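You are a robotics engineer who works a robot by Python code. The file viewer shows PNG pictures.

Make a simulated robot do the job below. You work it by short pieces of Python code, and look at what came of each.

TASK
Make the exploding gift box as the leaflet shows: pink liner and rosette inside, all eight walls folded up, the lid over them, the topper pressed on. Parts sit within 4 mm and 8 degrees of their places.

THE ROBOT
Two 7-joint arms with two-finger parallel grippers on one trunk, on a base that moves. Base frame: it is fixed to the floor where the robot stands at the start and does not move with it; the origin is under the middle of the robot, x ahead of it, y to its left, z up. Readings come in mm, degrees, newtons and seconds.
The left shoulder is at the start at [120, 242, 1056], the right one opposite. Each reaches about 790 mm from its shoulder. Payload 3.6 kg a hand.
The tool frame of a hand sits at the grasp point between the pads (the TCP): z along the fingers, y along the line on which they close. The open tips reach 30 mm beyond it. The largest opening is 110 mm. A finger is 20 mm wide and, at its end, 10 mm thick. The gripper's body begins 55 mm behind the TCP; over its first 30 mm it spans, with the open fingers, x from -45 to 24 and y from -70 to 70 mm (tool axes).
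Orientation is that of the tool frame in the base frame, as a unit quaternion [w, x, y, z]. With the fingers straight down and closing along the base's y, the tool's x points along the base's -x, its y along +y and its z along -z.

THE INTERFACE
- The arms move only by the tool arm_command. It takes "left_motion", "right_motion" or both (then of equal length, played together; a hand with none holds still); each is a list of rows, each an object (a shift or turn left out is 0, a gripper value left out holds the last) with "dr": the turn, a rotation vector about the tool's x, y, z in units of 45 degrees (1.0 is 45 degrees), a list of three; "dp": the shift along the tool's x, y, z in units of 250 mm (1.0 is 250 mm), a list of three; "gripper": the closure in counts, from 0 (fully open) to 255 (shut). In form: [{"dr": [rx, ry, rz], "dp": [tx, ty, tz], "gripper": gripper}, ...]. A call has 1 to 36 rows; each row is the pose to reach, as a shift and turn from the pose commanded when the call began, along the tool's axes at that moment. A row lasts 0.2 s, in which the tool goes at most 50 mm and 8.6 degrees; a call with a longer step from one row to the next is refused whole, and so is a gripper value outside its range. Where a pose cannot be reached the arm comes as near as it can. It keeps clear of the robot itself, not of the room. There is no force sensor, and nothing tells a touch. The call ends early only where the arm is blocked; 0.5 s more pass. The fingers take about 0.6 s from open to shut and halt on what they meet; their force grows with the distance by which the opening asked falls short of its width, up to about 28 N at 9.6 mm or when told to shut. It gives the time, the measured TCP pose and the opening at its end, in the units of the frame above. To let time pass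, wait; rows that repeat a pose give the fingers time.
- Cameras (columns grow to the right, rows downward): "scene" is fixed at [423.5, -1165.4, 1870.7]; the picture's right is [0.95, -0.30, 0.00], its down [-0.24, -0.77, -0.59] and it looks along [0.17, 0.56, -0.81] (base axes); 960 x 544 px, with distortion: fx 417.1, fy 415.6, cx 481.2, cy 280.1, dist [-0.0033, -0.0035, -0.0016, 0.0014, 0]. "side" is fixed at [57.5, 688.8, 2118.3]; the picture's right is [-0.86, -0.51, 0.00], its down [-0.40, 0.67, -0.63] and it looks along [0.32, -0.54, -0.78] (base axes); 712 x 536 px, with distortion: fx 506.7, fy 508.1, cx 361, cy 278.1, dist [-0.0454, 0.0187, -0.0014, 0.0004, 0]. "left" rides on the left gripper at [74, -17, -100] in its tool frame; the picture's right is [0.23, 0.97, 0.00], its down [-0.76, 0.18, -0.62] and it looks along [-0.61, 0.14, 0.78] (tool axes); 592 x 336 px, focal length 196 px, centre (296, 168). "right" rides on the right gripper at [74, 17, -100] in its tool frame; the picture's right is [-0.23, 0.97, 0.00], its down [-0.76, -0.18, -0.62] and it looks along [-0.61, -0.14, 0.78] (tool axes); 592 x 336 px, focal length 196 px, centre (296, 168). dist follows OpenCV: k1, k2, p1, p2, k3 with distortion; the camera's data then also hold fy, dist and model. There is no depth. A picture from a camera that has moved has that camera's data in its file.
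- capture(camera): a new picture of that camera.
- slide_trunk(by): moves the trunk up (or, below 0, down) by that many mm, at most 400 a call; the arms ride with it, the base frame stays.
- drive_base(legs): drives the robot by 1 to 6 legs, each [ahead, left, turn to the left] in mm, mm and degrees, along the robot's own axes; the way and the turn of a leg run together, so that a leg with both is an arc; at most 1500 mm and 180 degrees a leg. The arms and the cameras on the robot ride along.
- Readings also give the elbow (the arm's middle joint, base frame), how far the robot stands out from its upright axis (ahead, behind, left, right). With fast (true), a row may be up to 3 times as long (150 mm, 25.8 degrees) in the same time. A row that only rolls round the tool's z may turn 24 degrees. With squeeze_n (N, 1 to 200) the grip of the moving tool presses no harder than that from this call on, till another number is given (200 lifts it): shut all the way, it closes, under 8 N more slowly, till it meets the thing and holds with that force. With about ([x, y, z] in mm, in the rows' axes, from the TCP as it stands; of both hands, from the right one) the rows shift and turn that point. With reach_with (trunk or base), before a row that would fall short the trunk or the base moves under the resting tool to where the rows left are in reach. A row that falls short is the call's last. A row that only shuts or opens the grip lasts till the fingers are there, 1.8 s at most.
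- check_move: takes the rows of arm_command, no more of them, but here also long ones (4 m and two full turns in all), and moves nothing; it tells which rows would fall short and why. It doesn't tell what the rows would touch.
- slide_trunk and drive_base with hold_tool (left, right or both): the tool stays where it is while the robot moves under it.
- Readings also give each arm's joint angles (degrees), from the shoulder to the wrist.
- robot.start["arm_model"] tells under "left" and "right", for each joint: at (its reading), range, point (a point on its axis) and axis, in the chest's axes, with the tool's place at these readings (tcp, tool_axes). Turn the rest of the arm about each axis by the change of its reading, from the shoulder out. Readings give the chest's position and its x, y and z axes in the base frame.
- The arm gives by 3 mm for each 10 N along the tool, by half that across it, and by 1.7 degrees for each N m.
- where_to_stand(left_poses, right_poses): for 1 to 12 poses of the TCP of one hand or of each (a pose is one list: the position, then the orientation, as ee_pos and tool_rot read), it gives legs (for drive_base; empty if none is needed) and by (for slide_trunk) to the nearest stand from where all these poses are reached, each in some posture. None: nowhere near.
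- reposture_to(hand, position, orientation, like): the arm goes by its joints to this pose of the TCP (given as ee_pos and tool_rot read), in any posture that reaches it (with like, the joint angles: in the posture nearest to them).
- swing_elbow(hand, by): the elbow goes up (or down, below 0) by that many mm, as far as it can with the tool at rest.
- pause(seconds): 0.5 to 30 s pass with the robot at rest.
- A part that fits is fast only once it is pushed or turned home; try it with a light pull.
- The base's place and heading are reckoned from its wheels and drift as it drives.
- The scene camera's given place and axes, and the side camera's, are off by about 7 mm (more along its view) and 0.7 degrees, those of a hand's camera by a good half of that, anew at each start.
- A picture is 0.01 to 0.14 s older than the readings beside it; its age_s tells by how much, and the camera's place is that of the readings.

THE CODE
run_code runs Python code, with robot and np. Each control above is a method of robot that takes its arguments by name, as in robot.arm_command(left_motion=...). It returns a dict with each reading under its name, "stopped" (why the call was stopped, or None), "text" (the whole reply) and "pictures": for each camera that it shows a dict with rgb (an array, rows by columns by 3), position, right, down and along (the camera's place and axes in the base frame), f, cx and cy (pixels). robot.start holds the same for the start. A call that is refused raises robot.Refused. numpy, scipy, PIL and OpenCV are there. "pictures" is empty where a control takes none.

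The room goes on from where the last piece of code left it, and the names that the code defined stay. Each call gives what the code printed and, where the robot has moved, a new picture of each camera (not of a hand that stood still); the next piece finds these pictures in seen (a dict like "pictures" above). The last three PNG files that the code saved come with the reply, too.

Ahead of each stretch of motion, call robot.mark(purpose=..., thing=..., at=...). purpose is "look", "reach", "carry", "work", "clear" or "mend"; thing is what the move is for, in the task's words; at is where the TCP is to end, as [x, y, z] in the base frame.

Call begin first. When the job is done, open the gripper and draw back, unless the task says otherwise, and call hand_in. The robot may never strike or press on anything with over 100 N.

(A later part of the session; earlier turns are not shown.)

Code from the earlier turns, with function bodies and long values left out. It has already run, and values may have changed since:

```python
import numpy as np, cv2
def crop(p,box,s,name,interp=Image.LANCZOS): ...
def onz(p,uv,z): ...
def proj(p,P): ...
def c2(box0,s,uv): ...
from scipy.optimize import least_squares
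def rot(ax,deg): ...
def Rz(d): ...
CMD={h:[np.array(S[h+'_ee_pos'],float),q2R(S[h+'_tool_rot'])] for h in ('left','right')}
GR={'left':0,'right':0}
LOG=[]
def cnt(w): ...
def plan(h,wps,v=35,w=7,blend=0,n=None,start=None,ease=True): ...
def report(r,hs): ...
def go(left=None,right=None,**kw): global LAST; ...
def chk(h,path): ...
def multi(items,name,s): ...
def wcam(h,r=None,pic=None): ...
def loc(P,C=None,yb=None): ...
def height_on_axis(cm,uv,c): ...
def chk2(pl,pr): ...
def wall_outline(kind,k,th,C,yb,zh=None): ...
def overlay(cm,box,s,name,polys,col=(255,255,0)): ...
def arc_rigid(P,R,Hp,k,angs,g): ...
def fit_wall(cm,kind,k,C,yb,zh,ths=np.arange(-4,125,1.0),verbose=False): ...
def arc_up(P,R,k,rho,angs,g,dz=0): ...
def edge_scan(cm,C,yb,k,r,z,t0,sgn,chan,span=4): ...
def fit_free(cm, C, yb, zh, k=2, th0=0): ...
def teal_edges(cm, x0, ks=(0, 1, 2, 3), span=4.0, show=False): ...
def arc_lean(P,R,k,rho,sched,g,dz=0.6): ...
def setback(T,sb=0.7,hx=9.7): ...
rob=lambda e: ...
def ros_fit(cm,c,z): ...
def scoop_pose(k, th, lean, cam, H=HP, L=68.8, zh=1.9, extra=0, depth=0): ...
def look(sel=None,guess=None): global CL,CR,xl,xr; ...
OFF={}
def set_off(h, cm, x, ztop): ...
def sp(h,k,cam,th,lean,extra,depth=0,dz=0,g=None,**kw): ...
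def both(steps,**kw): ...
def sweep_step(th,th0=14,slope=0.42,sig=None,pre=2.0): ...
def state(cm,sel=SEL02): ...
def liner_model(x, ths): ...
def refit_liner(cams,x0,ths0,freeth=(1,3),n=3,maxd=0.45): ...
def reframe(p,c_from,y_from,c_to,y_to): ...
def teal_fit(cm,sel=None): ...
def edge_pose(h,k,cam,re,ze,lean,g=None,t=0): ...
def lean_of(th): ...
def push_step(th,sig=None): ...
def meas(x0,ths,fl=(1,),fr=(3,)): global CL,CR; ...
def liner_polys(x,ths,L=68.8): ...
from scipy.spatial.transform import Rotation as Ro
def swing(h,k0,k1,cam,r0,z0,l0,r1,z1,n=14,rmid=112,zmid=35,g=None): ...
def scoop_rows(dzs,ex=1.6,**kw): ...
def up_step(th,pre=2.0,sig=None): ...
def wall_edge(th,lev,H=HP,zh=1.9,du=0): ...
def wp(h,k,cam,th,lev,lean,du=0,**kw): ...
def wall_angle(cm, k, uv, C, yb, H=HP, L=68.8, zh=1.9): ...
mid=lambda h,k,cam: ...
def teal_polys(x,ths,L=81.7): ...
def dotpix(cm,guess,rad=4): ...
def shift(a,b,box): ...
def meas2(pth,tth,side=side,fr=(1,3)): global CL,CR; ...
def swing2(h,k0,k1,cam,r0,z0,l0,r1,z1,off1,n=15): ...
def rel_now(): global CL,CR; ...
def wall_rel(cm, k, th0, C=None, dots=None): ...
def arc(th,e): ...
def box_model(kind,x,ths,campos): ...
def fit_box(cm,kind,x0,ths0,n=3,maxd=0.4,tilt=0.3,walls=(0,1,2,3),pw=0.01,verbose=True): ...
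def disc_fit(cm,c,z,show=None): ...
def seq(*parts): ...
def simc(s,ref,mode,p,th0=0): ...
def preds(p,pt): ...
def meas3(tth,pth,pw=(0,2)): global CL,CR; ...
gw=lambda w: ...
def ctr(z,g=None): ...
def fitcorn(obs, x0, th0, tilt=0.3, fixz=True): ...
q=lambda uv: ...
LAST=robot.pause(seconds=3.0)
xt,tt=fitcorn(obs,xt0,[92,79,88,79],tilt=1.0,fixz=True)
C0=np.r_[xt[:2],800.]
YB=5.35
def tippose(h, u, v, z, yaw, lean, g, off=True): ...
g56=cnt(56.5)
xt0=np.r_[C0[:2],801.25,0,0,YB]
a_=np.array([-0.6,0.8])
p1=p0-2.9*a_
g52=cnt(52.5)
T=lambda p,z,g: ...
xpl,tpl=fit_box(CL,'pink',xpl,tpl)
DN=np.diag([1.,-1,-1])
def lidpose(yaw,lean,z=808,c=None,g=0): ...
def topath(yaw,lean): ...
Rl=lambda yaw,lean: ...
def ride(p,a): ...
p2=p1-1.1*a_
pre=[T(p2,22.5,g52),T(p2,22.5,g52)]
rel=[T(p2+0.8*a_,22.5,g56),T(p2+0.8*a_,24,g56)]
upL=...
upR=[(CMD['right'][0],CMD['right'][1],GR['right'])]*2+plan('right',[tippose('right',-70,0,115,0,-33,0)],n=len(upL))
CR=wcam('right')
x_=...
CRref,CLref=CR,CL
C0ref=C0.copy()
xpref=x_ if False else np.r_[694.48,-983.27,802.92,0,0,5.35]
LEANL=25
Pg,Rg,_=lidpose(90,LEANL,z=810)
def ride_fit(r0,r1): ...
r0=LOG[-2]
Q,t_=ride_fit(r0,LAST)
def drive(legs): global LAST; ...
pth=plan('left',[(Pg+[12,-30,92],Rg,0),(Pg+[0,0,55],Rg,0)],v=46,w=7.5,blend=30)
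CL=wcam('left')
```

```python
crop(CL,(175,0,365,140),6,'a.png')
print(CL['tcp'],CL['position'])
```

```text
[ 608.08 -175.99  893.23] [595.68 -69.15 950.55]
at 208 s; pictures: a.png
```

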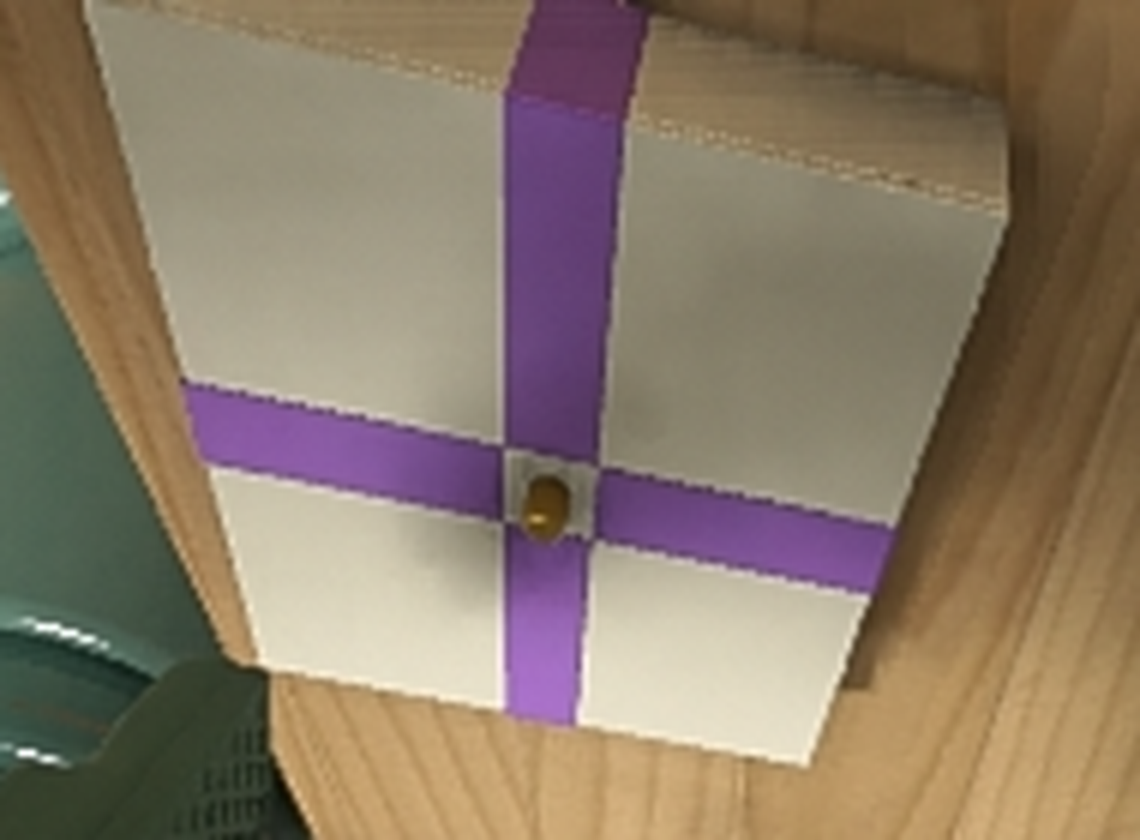

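```python
def lidpts(a,w,H):
    return {'c++':(a,a,0),'c+-':(a,-a,0),'c--':(-a,-a,0),'c-+':(-a,a,0),'b++':(a,a,-H),'b+-':(a,-a,-H),'b--':(-a,-a,-H),'b-+':(-a,a,-H),
     'y+-':(-w,a,0),'y++':(w,a,0),'y--':(-w,-a,0),'y-+':(w,-a,0),'x-+':(-a,w,0),'x--':(-a,-w,0),'x++':(a,w,0),'x+-':(a,-w,0),
     's-+':(-w,w,0),'s++':(w,w,0),'s+-':(w,-w,0),'s--':(-w,-w,0)}
ob={'c++':(1006,216),'b++':(1003,100),'c+-':(808,767),'c--':(258,664),'y+-':(505,93),'y++':(626,121),'y--':(506,713),'y-+':(575,726),'x-+':(184,379),'x--':(207,462),'x++':(895,527),'x+-':(870,596),'s-+':(504,448),'s++':(599,466),'s+-':(593,540),'s--':(504,522)}
U=np.array([c2((175,0),6,v) for v in ob.values()])
def f(x):
    L=lidpts(x[3],x[4],x[5]);P=np.array([L[k] for k in ob])@Rz(x[2]).T+[x[0],x[1],800+x[5]]
    return (proj(CL,P)-U).ravel()
s=least_squares(f,[595,-185,-2,46,6,24]);print(s.x.round(2),np.abs(s.fun).max().round(2),np.std(s.fun).round(2))
lidx=s.x
for uv in [(547,490),(543,522),(542,543)]: print(height_on_axis(CL,c2((175,0),6,uv),lidx[:2]))
```

```text
[ 578.62 -180.79   -0.28   45.56    5.98   22.14] 0.7 0.31
[ 578.22 -180.72  821.66]
[ 578.63 -180.79  827.52]
[ 579.09 -180.85  831.18]
at 208 s; pictures: none, as the robot has not moved
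```

```python
CMD['left']=[CL['tcp'].copy(),CMD['left'][1]]
Rg=Rl(90+lidx[2],LEANL);tipg=np.r_[lidx[:2],809.5]+Rz(lidx[2])@[0,-3,0];Pg=tipg-30*Rg[:,2]
pth=plan('left',[(Pg+[3,-1,36],Rg,0),(Pg+[0,0,24],Rg,0),(Pg,Rg,0)],v=20,w=7,blend=6)
for p in pth: print(p[0].round(1))
robot.mark(purpose="reach",thing="lid",at=[float(x) for x in Pg])
go(left=pth+[(Pg,Rg,255)],squeeze_n=14)
CL=wcam('left');print(CL['tcp'])
crop(CL,(130,0,460,230),3.5,'a.png')
```

```text
[ 601.3 -175.   887.9]
[ 587.6 -173.   877.3]
[ 579.4 -171.3  862.7]
[ 578.7 -171.1  845.4]
[ 578.7 -171.1  836.7]
left t 210.6 pos [ 579.1 -171.1  838.6] err [0.43 0.01 1.91] rot err [-0.08  0.13 -0.25] w 90.8 q [95.5, 60.3, -82.4, 83.0, 145.3, -109.9, -60.5]
[ 579.41 -172.04  838.07]
at 211 s; pictures: scene, left, side, a.png
```

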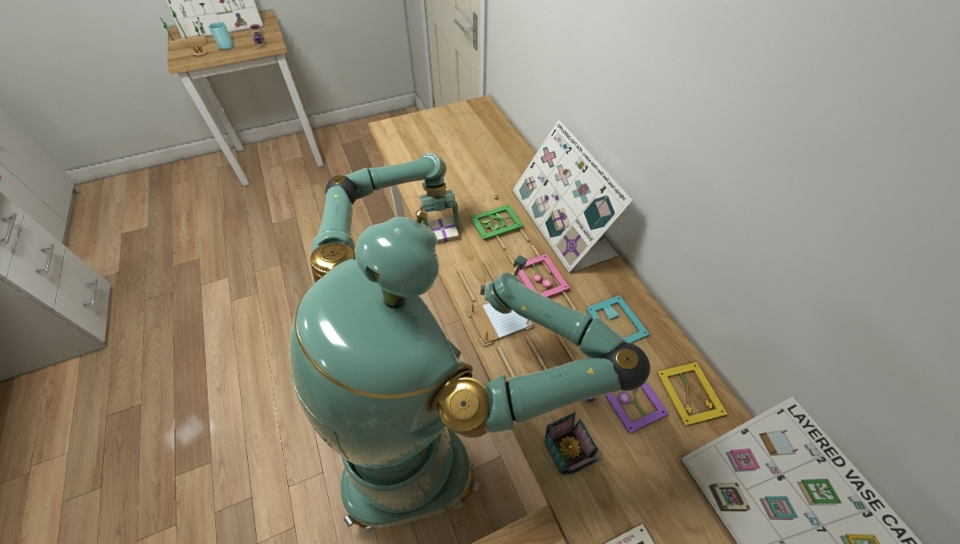

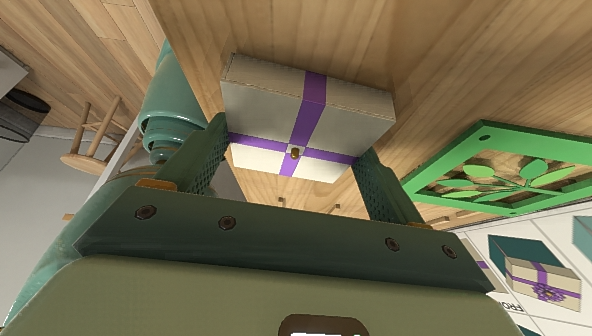

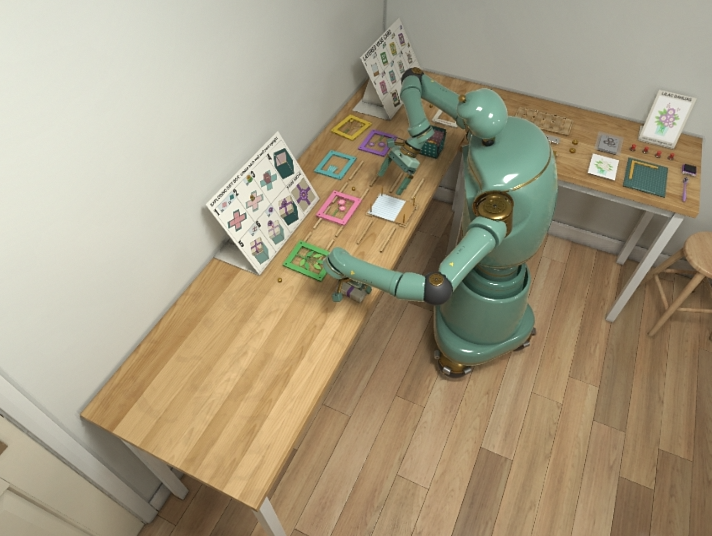

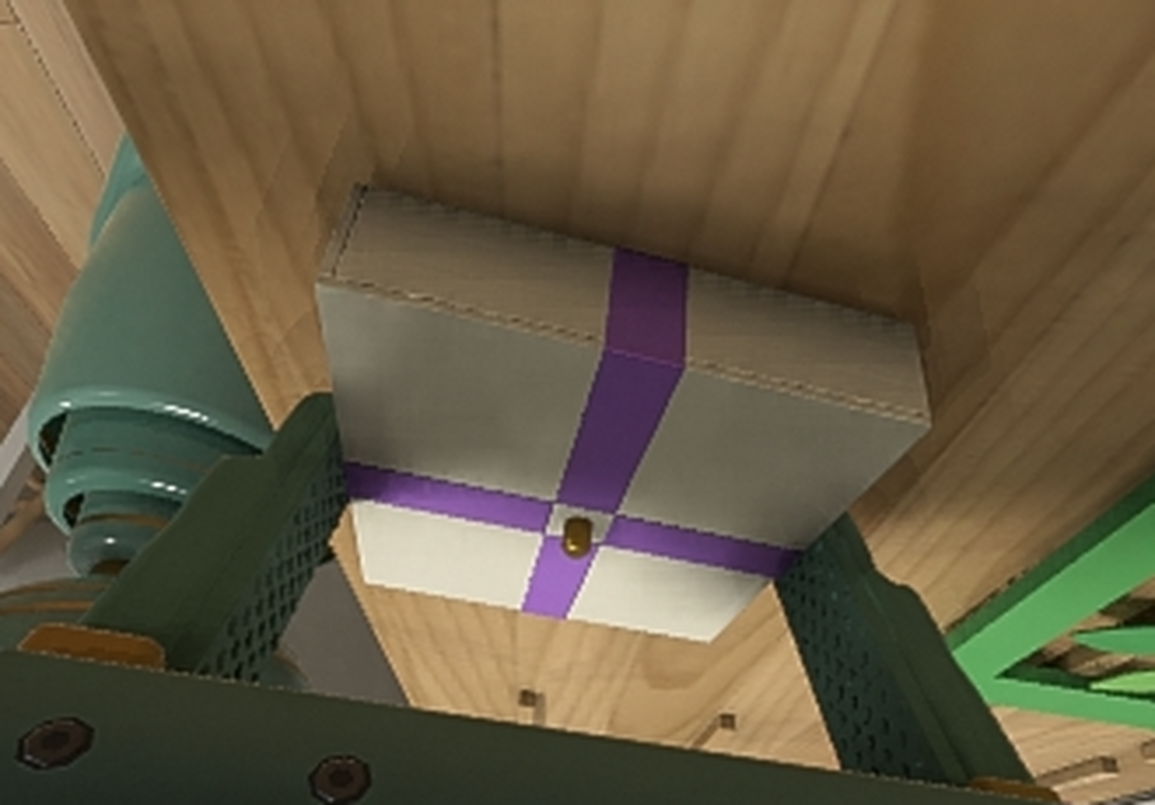

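```python
ob2={'c++':(931,425),'b++':(914,324),'c-+':(316,281),'b-+':(357,183),'c+-':(711,642),'c--':(364,582),'y+-':(604,348),'y++':(686,367),'y--':(522,609),'y-+':(567,618),'x-+':(343,461),'x--':(351,499),'x++':(805,551),'x+-':(777,579),'s-+':(555,501),'s++':(617,514),'s+-':(602,543),'s--':(544,533)}
U2=np.array([c2((130,0),3.5,v) for v in ob2.values()])
def f(x):
    L=lidpts(45.7,x[6],x[7]);Rm=Ro.from_rotvec(np.radians([x[3],x[4],0])).as_matrix()@Rz(x[5]);P=np.array([L[k] for k in ob2])@Rm.T+x[:3]
    return (proj(CL,P)-U2).ravel()
s=least_squares(f,[578,-181,822,0,0,0,6,22]);print(s.x.round(2),np.abs(s.fun).max().round(2),np.std(s.fun).round(2))
x=s.x;Rlid=Rz(x[5]+90)   # level on the table; its first axis toward the camera side
LT=CL['R'].T@(x[:3]-CL['tcp']);LR=CL['R'].T@Rlid;LH=x[7];print(LT,np.degrees(Ro.from_matrix(CL['R']@DN.T@rot([0,1,0],-LEANL)@Rz(-90-x[5])).as_rotvec()))
CLg=CL
lift=plan('left',[(Pg+[0,0,55],Rg,255),(Pg+[18,-55,106],Rl(80,LEANL),255)],v=40,w=7,blend=20)
print(len(lift),chk('left',lift))
```

```text
[ 579.57 -181.84  821.54   -0.35   -0.09   -0.35    6.14   21.81] 0.77 0.28
[-1.84  0.27 19.12] [-0.13  0.13 -0.09]
5 every row is in reach
at 211 s; pictures: scene, side
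```

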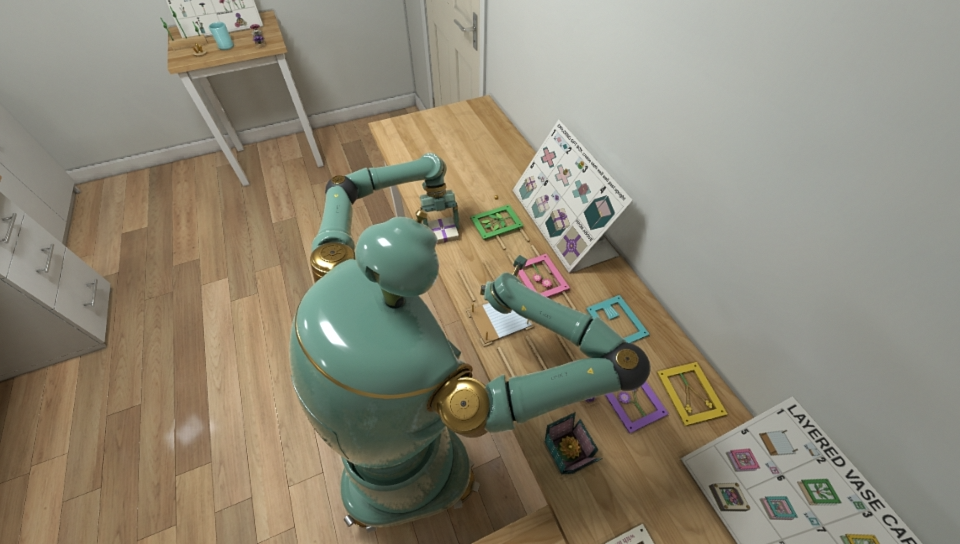

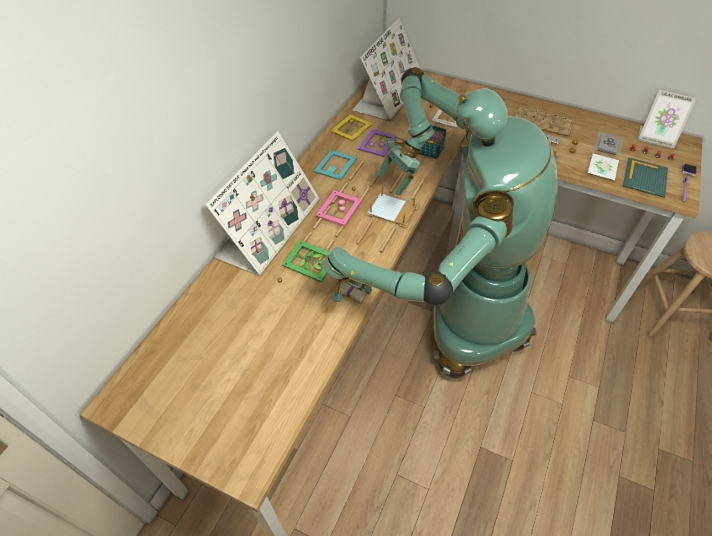

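```python
robot.mark(purpose="carry",thing="lid",at=[704.,-983.,900.])
go(left=lift)
if not LAST['stopped'] and LAST['left_width']>88:
    Q,t_=drive([[0,0,-55]])
CL=wcam('left');CR=wcam('right')
print('lid shift in hand',shift(CLg,CL,(240,90,370,165)))
multi([(CL,(130,0,460,230)),(CR,(150,0,420,200))],'a.png',2.5)
```

```text
left t 212.2 pos [ 597.1 -227.6  942.3] err [ 0.43 -1.49 -0.39] rot err [ 0.07  0.02 -0.4 ] w 90.8 q [109.1, 55.5, -83.3, 88.6, 160.2, -124.6, -46.6]
ride [ 715.89 -100.89  -55.93] 1.82
[268.5, -727.5, -28.7] None
left t 215.0 pos [ 861.3 -721.7  942. ] err [-1.57  0.1  -0.69] rot err [ 0.04  0.01 -0.45] w 90.8 q [109.0, 55.5, -83.2, 88.6, 160.2, -124.5, -46.7]
right t 215.0 pos [ 616.5 -983.3  940.4] err [ 2.65 -0.51 -0.06] rot err [ 0.11 -0.05 -0.3 ] w 109.8 q [121.0, 37.2, -93.7, 139.8, -135.3, 86.3, 48.0]
lid shift in hand (array([0.04, 0.62], dtype=float32), 0.632)
at 215 s; pictures: scene, right, left, side, a.png
```

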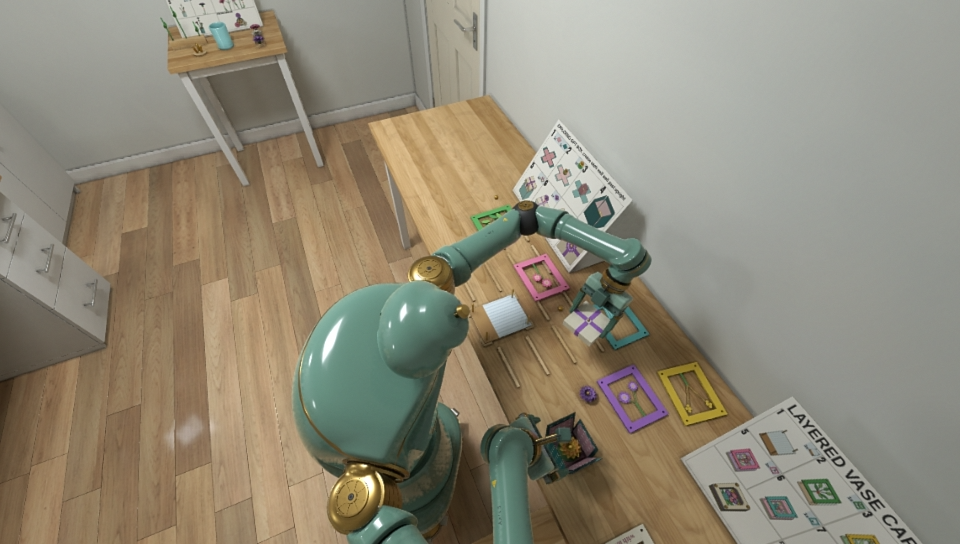

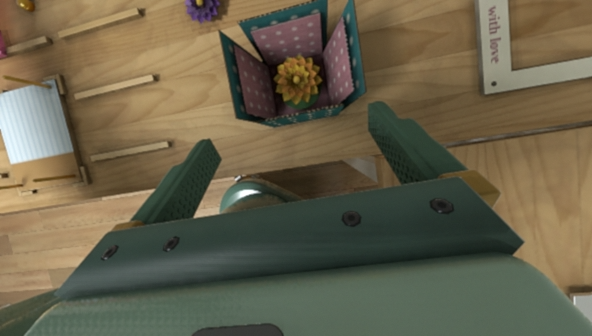

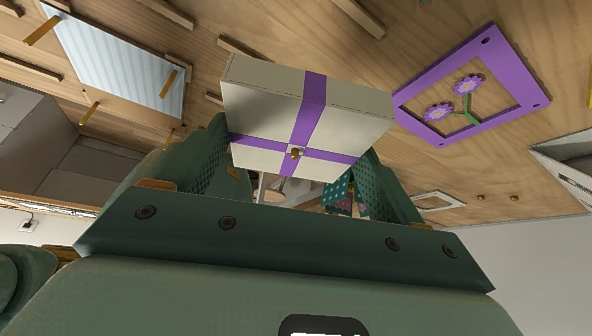

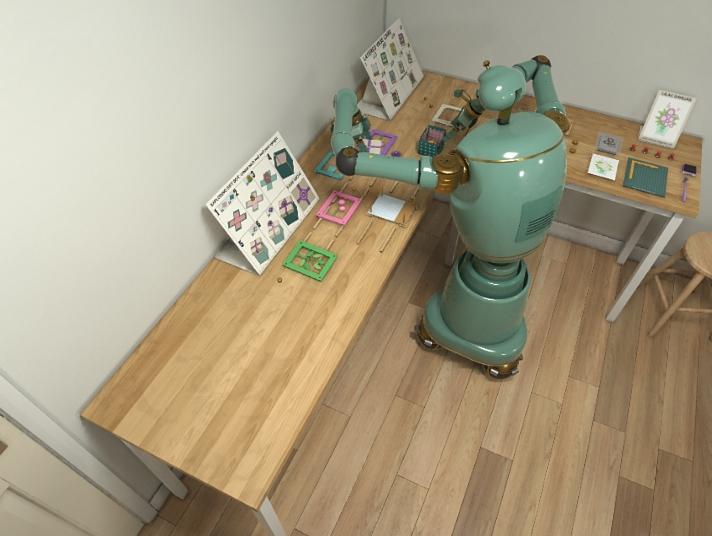

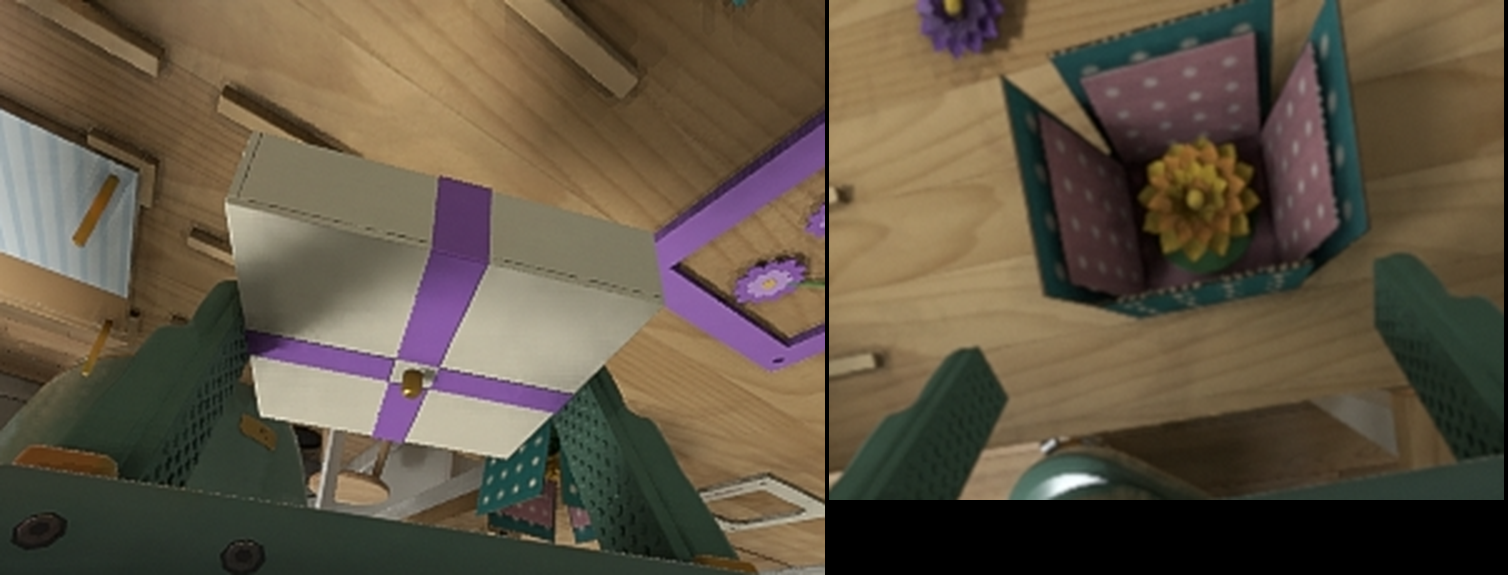

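```python
dv=shift(CRref,CR,(255,45,320,105));print(dv)
uv0=proj(CRref,np.array([[C0ref[0],C0ref[1],830.]]))[0]
Pn=onz(CR,uv0+dv[0],830);print(Pn)
xp,tp=fit_box(CR,'pink',np.r_[Pn[:2]+[-0.7,0.6],802.7,0,0,YB+1.0],[87.3,76.3,83,76],n=4)
xp,tp=fit_box(CR,'pink',xp,tp,n=2)
# teal centre keeps its offset to the liner
offt=Rz(-xpref[5])@(np.r_[C0ref[:2]+[0.2,0.3],0]-np.r_[xpref[:2],0]);print(offt)
YB=xp[5];C0=np.r_[xp[:2],800]+Rz(YB)@offt;print(C0,YB)
xt0=np.r_[C0[:2],801.25,0,0,YB]
overlay(CR,(200,0,390,140),6,'a.png',teal_polys(xt0,tt))
for h in ('left','right'):
    cm=CL if h=='left' else CR
    print(h,cm['tcp']-CMD[h][0],np.degrees(Ro.from_matrix(cm['R']@CMD[h][1].T).as_rotvec()))
print('tip',loc(CR['tcp']+30*CR['R'][:,2]))
d_=np.abs(CL['rgb'].astype(int)-CLg['rgb'].astype(int))
multi([(CLg,(210,40,410,200)),(CL,(210,40,410,200))],'b.png',3.5)
for b in [(296,66,332,110),(275,138,315,178),(222,125,250,150)]: print(shift(CLg,CL,b))
```

```text
(array([9.28, 4.05], dtype=float32), 0.963)
[ 696.43 -983.93  830.  ]
pink [ 695.85 -982.97  802.32   -0.34    0.11    5.34] [87.3 76.4 83.  76. ] n [12, 15, 0, 13] res 0.06
pink [ 695.85 -982.97  802.32   -0.34    0.11    5.34] [87.3 76.4 83.  76. ] n [12, 15, 0, 13] res 0.06
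[ 0.94 -0.47  0.  ]
[ 696.83 -983.35  800.  ] 5.336590081440597
left [-1.    0.07 -1.05] [-0.02  0.07 -0.29]
right [ 1.8  -0.89  0.02] [ 0.2  -0.14 -0.18]
tip [-64.45   7.67 115.37]
(array([-3.12, 24.02], dtype=float32), 0.652)
(array([-0.12,  0.15], dtype=float32), 0.819)
(array([ 0.21, -0.25], dtype=float32), 0.971)
at 215 s; pictures: a.png, b.png
```

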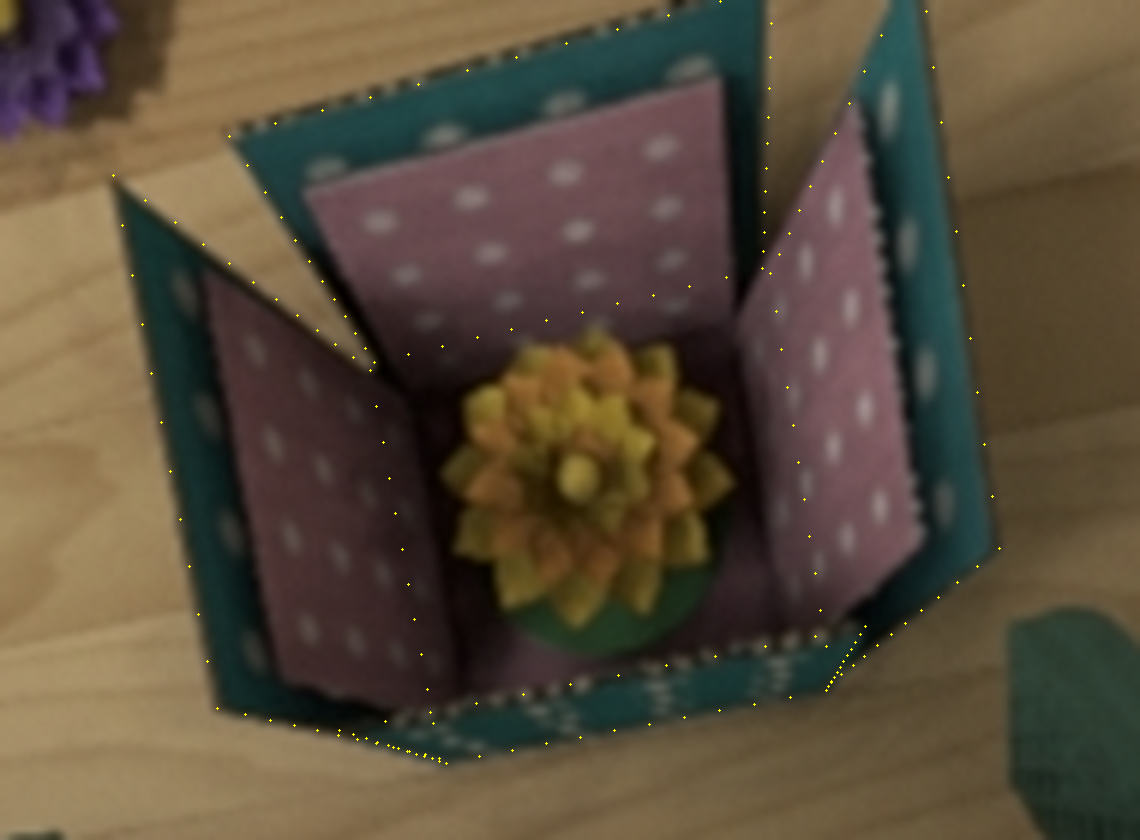

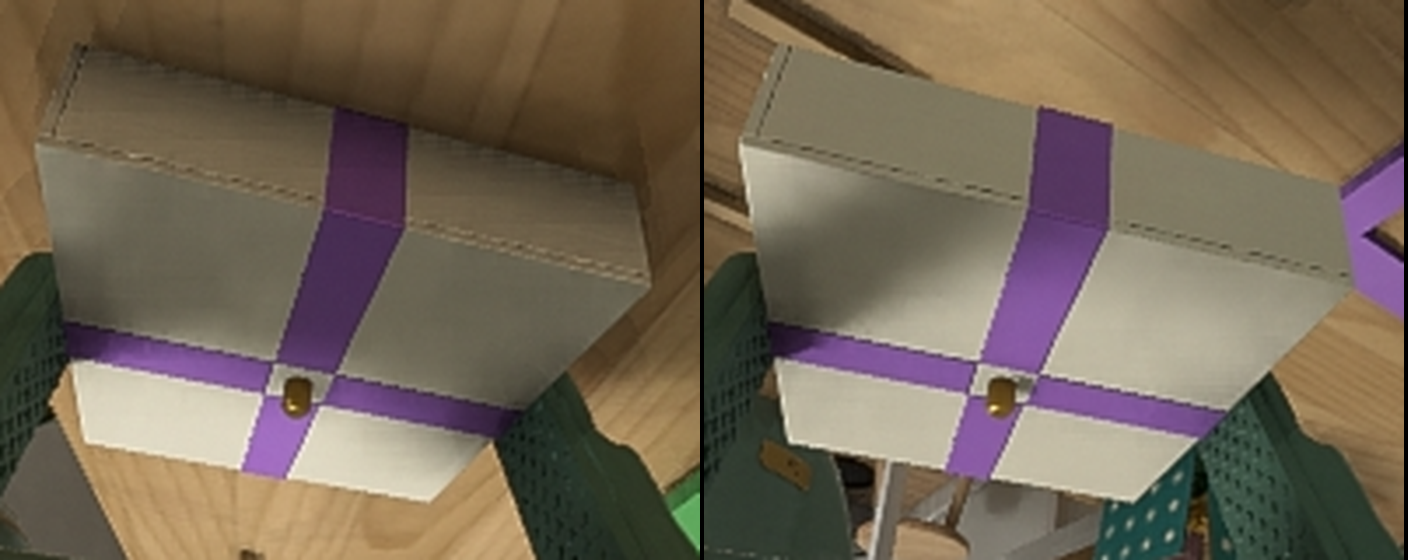

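```python
for h,cm in (('left',CL),('right',CR)):
    CMD[h]=[cm['tcp'].copy(),Ro.from_matrix([cm['R'],CMD[h][1]]).mean().as_matrix()];OFF[h]=np.zeros(3)
LH=22.0
def lid_at(u,v,zb,tilt=0,yaw=0,roll=0,g=255):
    # bottom centre of the lid at (u,v,zb) in the box frame; tilt>0: near side lower
    Rl_=Rz(YB+yaw)@rot([0,1,0],-tilt)@rot([1,0,0],roll);top=C0+Rz(YB)@[u,v,zb]+Rl_[:,2]*LH
    R=Rl_@LR.T;return (top-R@LT+OFF['left'],R,g)
def lid_now(cm):
    top=cm['tcp']+cm['R']@LT;Rl_=cm['R']@LR
    return loc(top-Rl_[:,2]*LH).round(2),np.degrees(Ro.from_matrix(Rz(-YB)@Rl_).as_rotvec()).round(2)
print(lid_now(CL))
pr=plan('right',[tippose('right',-64,1,70,0,-35,0),tippose('right',-57,0,27,0,-36,0)],v=24,blend=15)
pl=plan('left',[lid_at(30,125,102,yaw=4)],v=42,w=7)
print(len(pl),len(pr),chk2(pl,pr))
robot.mark(purpose="carry",thing="lid (right hand to the side walls)",at=[float(x) for x in pl[-1][0]])
go(left=pl,right=pr)
CL=wcam('left');CR=wcam('right');print('tip',loc(CR['tcp']+30*CR['R'][:,2]),lid_now(CL))
xp,tp=fit_box(CR,'pink',xp,tp,walls=(1,3));print(loc(xp[:3]))
xtr,ttr=fit_box(CR,'teal',xt0,tt);print(loc(xtr[:3]))
overlay(CR,(130,0,460,230),3.5,'a.png',teal_polys(xt0,tt))
```

```text
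(array([179.51, 241.76, 103.1 ]), array([-0.11, -0.08, 18.54]))
6 5 every row is in reach
left t 216.7 pos [ 723.6 -854.3  941.7] err [-1.1   0.01  1.17] rot err [-0.01  0.12 -0.23] w 90.8 q [107.6, 36.0, -81.6, 101.9, 154.4, -112.8, -36.9]
right t 216.7 pos [ 622.9 -989.7  849.6] err [ 0.38  0.6  -1.67] rot err [ 0.01 -0.14  0.21] w 109.8 q [108.8, 36.5, -105.4, 139.6, -159.2, 82.7, 56.0]
tip [-57.17   0.86  25.85] (array([ 27.89, 124.6 , 103.47]), array([-0.1 ,  0.19,  3.86]))
pink [ 695.99 -982.65  802.26    0.25    0.07    5.58] [87.3 75.6 83.  76.6] n [0, 12, 0, 6] res 0.09
[-0.77  0.78  2.26]
teal [ 696.59 -982.82  801.73   -0.25   -0.01    5.57] [92.5 79.4 87.3 78.8] n [0, 0, 12, 0] res 0.06
[-0.18  0.55  1.73]
at 217 s; pictures: scene, right, left, side, a.png
```

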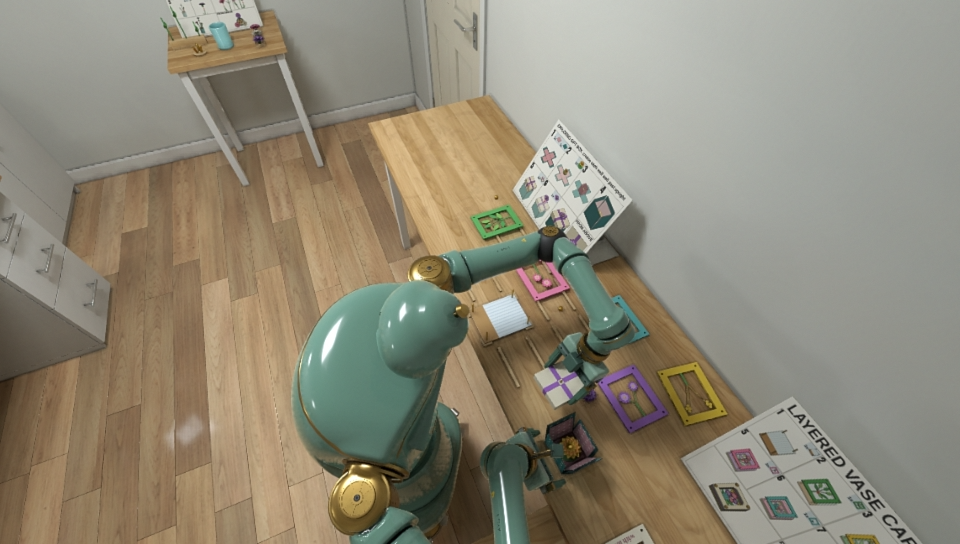

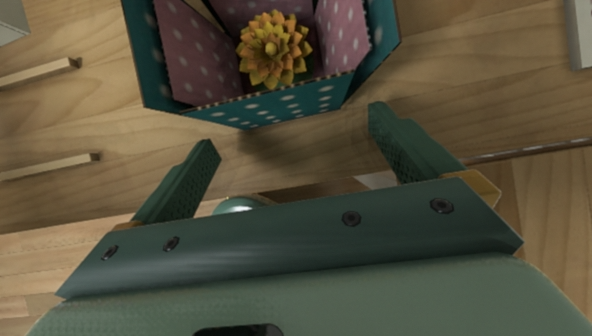

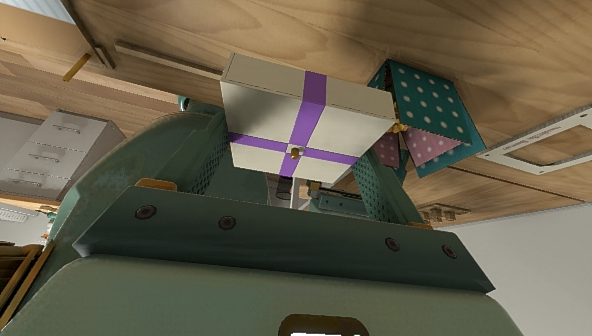

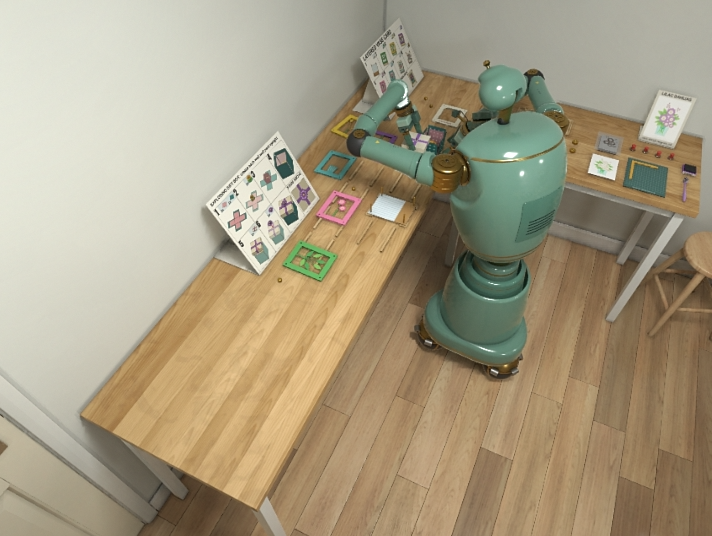

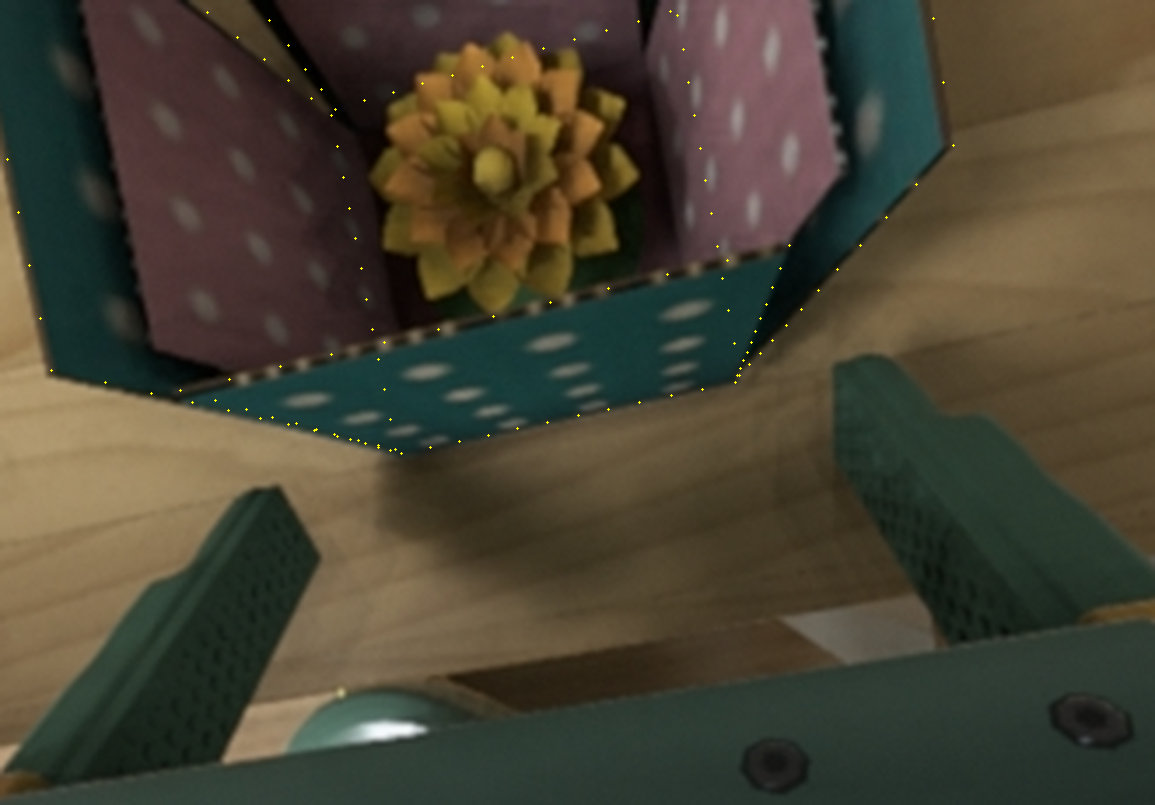

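```python
TR=lambda u,z,w:tippose('right',u,-0.25,z,0,-36,cnt(w))
pr=[TR(-52,27.3,110),TR(-42,27.5,110),TR(-36.5,27.5,110),TR(-36,27.5,104),TR(-36,27.5,97),TR(-36,27.5,90.5),TR(-36,27.5,85.3),TR(-36,27.5,85.3)]
print(chk('right',pr))
robot.mark(purpose="work",thing="left and right teal walls (hold upright for the lid)",at=[float(x) for x in pr[-1][0]])
go(right=pr)
CL=wcam('left');CR=wcam('right');print('tip',loc(CR['tcp']+30*CR['R'][:,2]),lid_now(CL))
overlay(CR,(130,0,460,230),3.5,'a.png',teal_polys(xt0,[92.5,90.5,87.4,90.5]))
overlay(CL,(340,40,520,200),6,'b.png',teal_polys(xt0,[92.5,90.5,87.4,90.5]))
```

```text
every row is in reach
right t 220.2 pos [ 643.5 -988.5  851. ] err [ 0.05  0.09 -0.77] rot err [ 0.05 -0.14  0.1 ] w 85.5 q [108.3, 34.7, -103.9, 135.2, -156.8, 81.1, 54.1]
tip [-36.11  -0.25  27.34] (array([ 28.15, 124.02, 103.64]), array([-0.1 ,  0.12,  3.96]))
at 220 s; pictures: scene, right, side, a.png, b.png
```

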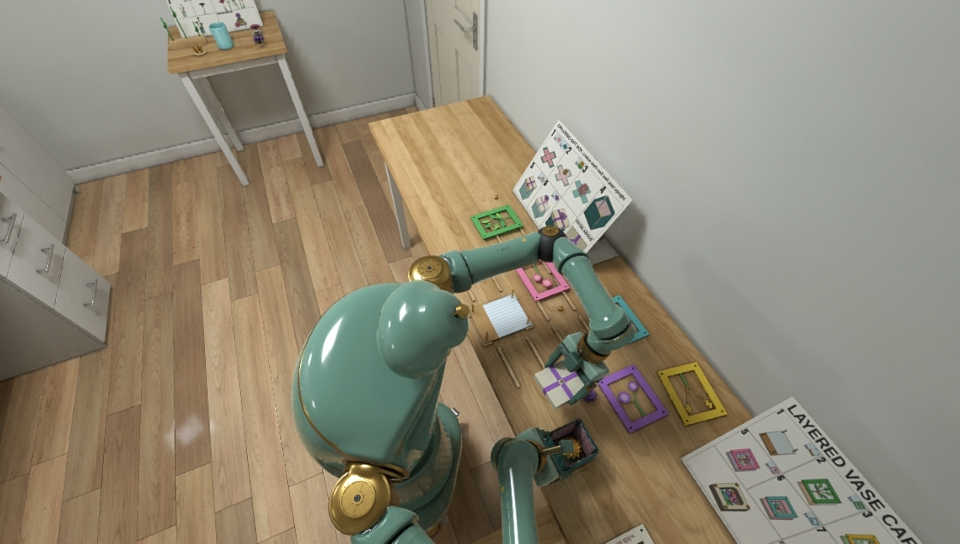

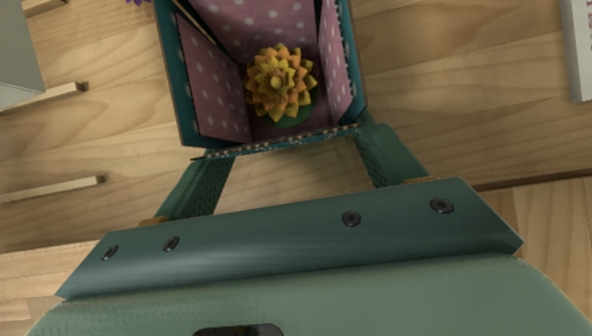

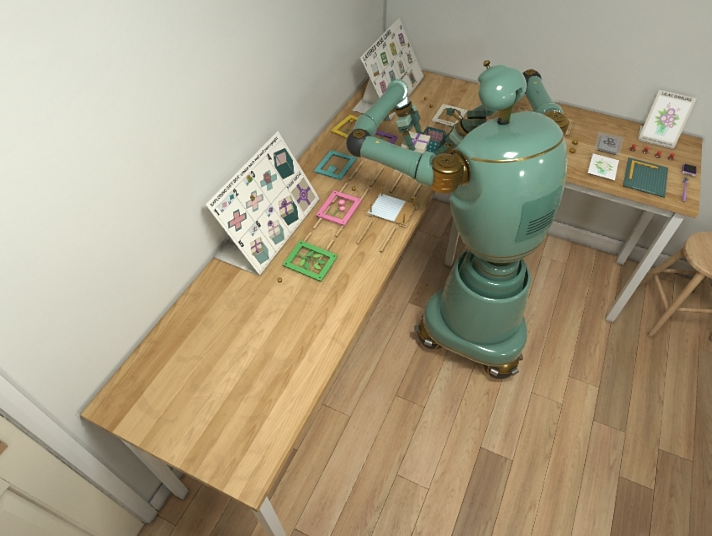

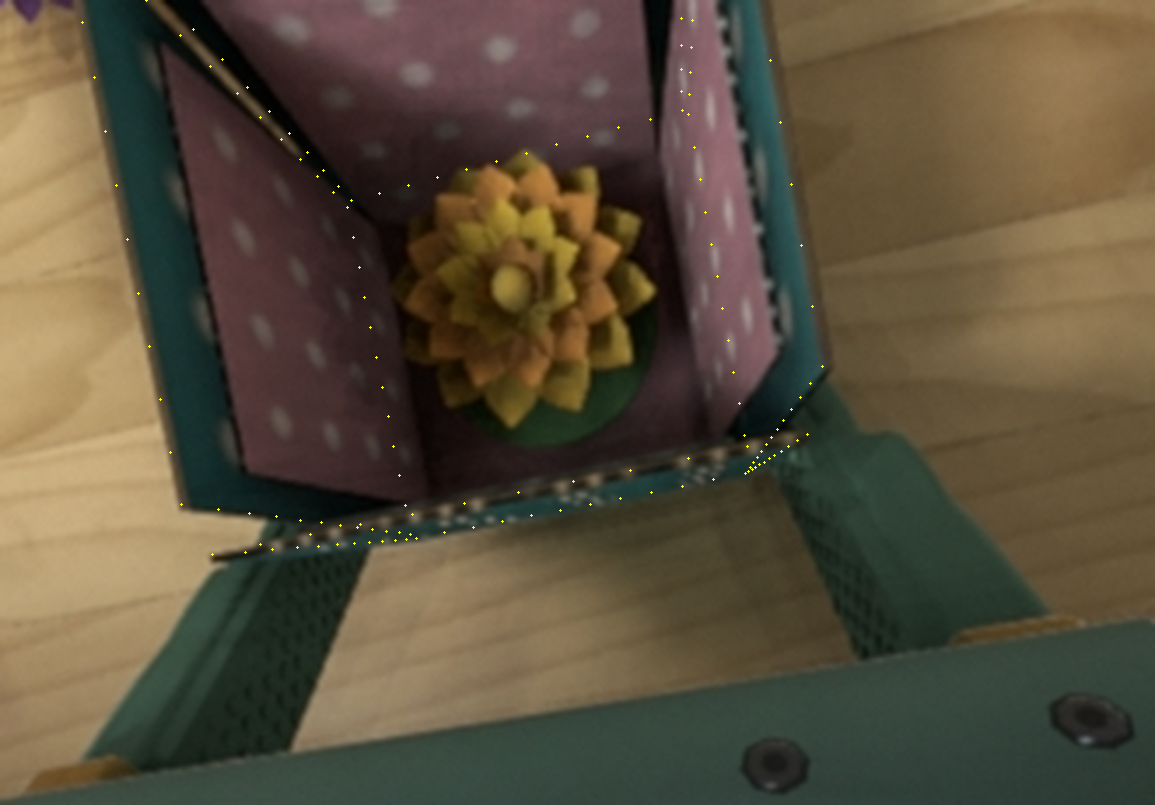

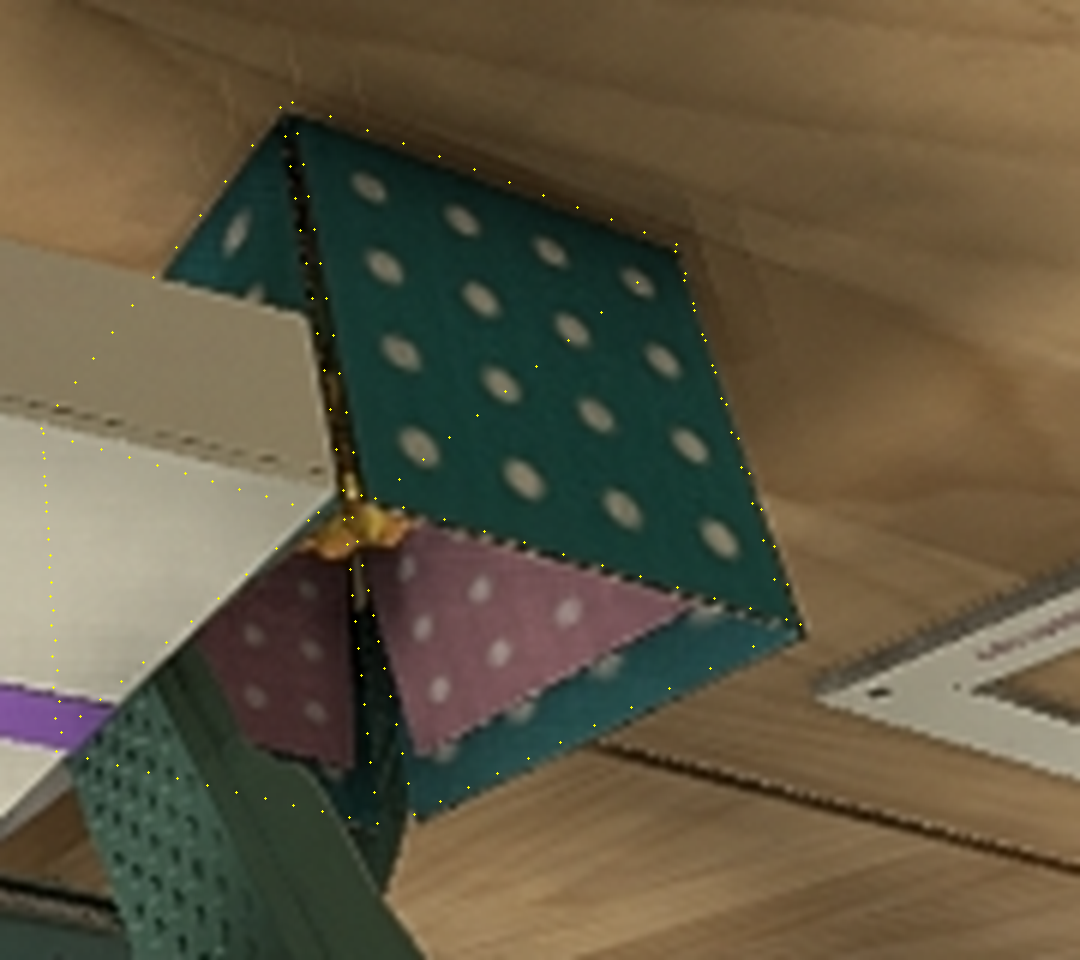

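```python
xtl,ttl=fit_box(CL,'teal',xt0+[-0.8,0,0.5,0,0,0],[92.5,90.5,87.4,90.5],walls=(0,),tilt=0.3);print(loc(xtl[:3]))
xp,tp=fit_box(CR,'pink',xp,[87.3,85.8,83,85.3],tilt=0.1);print(loc(xp[:3]))
d=disc_fit(CR,xp[:2],xp[2]+1.5);print(d,loc(np.r_[d[0],804]))
ql=lambda uv:c2((340,40),6,uv)
obs=[(CL,0,3,ql((291,114))),(CL,0,0,ql((676,252))),(CL,0,2,ql((372,497))),(CL,0,1,ql((797,630))),(CL,3,1,ql((413,822))),
     (CR,1,2,q((182,507))),(CR,2,1,q((212,558))),(CR,2,2,q((806,435))),(CR,3,1,q((827,365))),(CR,2,3,q((748,472)))]
xt,tt=fitcorn(obs,xt0,[92.5,90.5,87.4,90.5],tilt=0.05,fixz=False)
for nm,cm,pts in (('R',CR,[(182,507),(212,558),(806,435),(827,365),(82,0),(767,0)]),):
    for p in pts: print(p,loc(onz(cm,q(p),882.3)))
for p in [(372,497),(797,630),(413,822)]: print(p,loc(onz(CL,ql(p),882.3)))
```

```text
teal [ 695.86 -984.1   803.06   -0.25   -0.05    5.65] [91.5 90.5 87.4 90.5] n [14, 0, 0, 0] res 0.05
[-1.03 -0.65  3.06]
pink [ 695.84 -982.84  802.22    0.04   -0.06    5.42] [87.3 86.1 83.  85.3] n [6, 16, 0, 12] res 0.14
[-0.93  0.61  2.22]
(array([ 695.74, -983.53]), 35, 0.11) [-1.1  -0.07  4.  ]
loc [-0.19 -0.35  2.68] tilt [-0.4 -0.3] yaw 5.46 ths [91.2 91.1 87.5 90.3] res [0.9 0.6 0.9 1.  0.3 0.1 1.3 1.  0.4 0.1]
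(182, 507) [-39.11  41.57  82.3 ]
(212, 558) [-46.5   38.79  82.3 ]
(806, 435) [-46.13 -38.52  82.3 ]
(827, 365) [-38.69 -42.15  82.3 ]
(82, 0) [27.29 41.05 82.3 ]
(767, 0) [  3.08 -42.4   82.3 ]
(372, 497) [38.92 36.98 82.3 ]
(797, 630) [ 37.31 -42.91  82.3 ]
(413, 822) [-42.11 -44.42  82.3 ]
at 220 s; pictures: none, as the robot has not moved
```

```python
YB=5.5;C0=C0+Rz(YB)@[-0.2,-0.2,0];xt0=np.r_[C0[:2],801.25,0,0,YB]
OFF['left']=np.array([0.6,-0.2,0])
pl=plan('left',[lid_at(4,45,99,tilt=3,yaw=1),lid_at(-7,0,92,tilt=5)],v=30,w=6,blend=25)
print(len(pl),chk('left',pl+[lid_at(-7,0,83,tilt=5),lid_at(0,0,60)]))
robot.mark(purpose="carry",thing="lid",at=[float(x) for x in lid_at(0,0,61.5)[0]])
go(left=pl)
CL=wcam('left');CR=wcam('right');print(lid_now(CL))
xtl,ttl=fit_box(CL,'teal',xt0+[-0.5,0,1,0,0,0],[91.5,90.5,87.4,90.5],walls=(0,),tilt=1.0);print(loc(xtl[:3]))
def lid_polys(cm):
    top=cm['tcp']+cm['R']@LT;Rl_=cm['R']@LR;sq=np.array([[1,1,0],[1,-1,0],[-1,-1,0],[-1,1,0]])*45.7
    return [sq@Rl_.T+top,(sq-[0,0,LH])@Rl_.T+top]
overlay(CL,(190,0,430,200),4.5,'a.png',teal_polys(xtl,ttl)+lid_polys(CL))
overlay(CR,(90,0,460,230),3,'b.png',teal_polys(xt0,tt)+lid_polys(CL))
```

```text
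6 every row is in reach
left t 221.9 pos [ 696.2 -982.6  930.8] err [-0.42  1.02 -0.44] rot err [ 0.07 -0.08 -0.34] w 90.8 q [108.4, 10.8, -83.2, 80.2, 147.7, -113.3, -37.9]
(array([-6.67,  0.07, 91.68]), array([ 0.06, -5.04, -0.33]))
teal [ 696.12 -983.42  802.16   -0.09   -0.01    5.63] [91.4 90.5 87.4 90.5] n [13, 0, 0, 0] res 0.06
[-0.51  0.21  2.16]
at 222 s; pictures: scene, left, side, a.png, b.png
```

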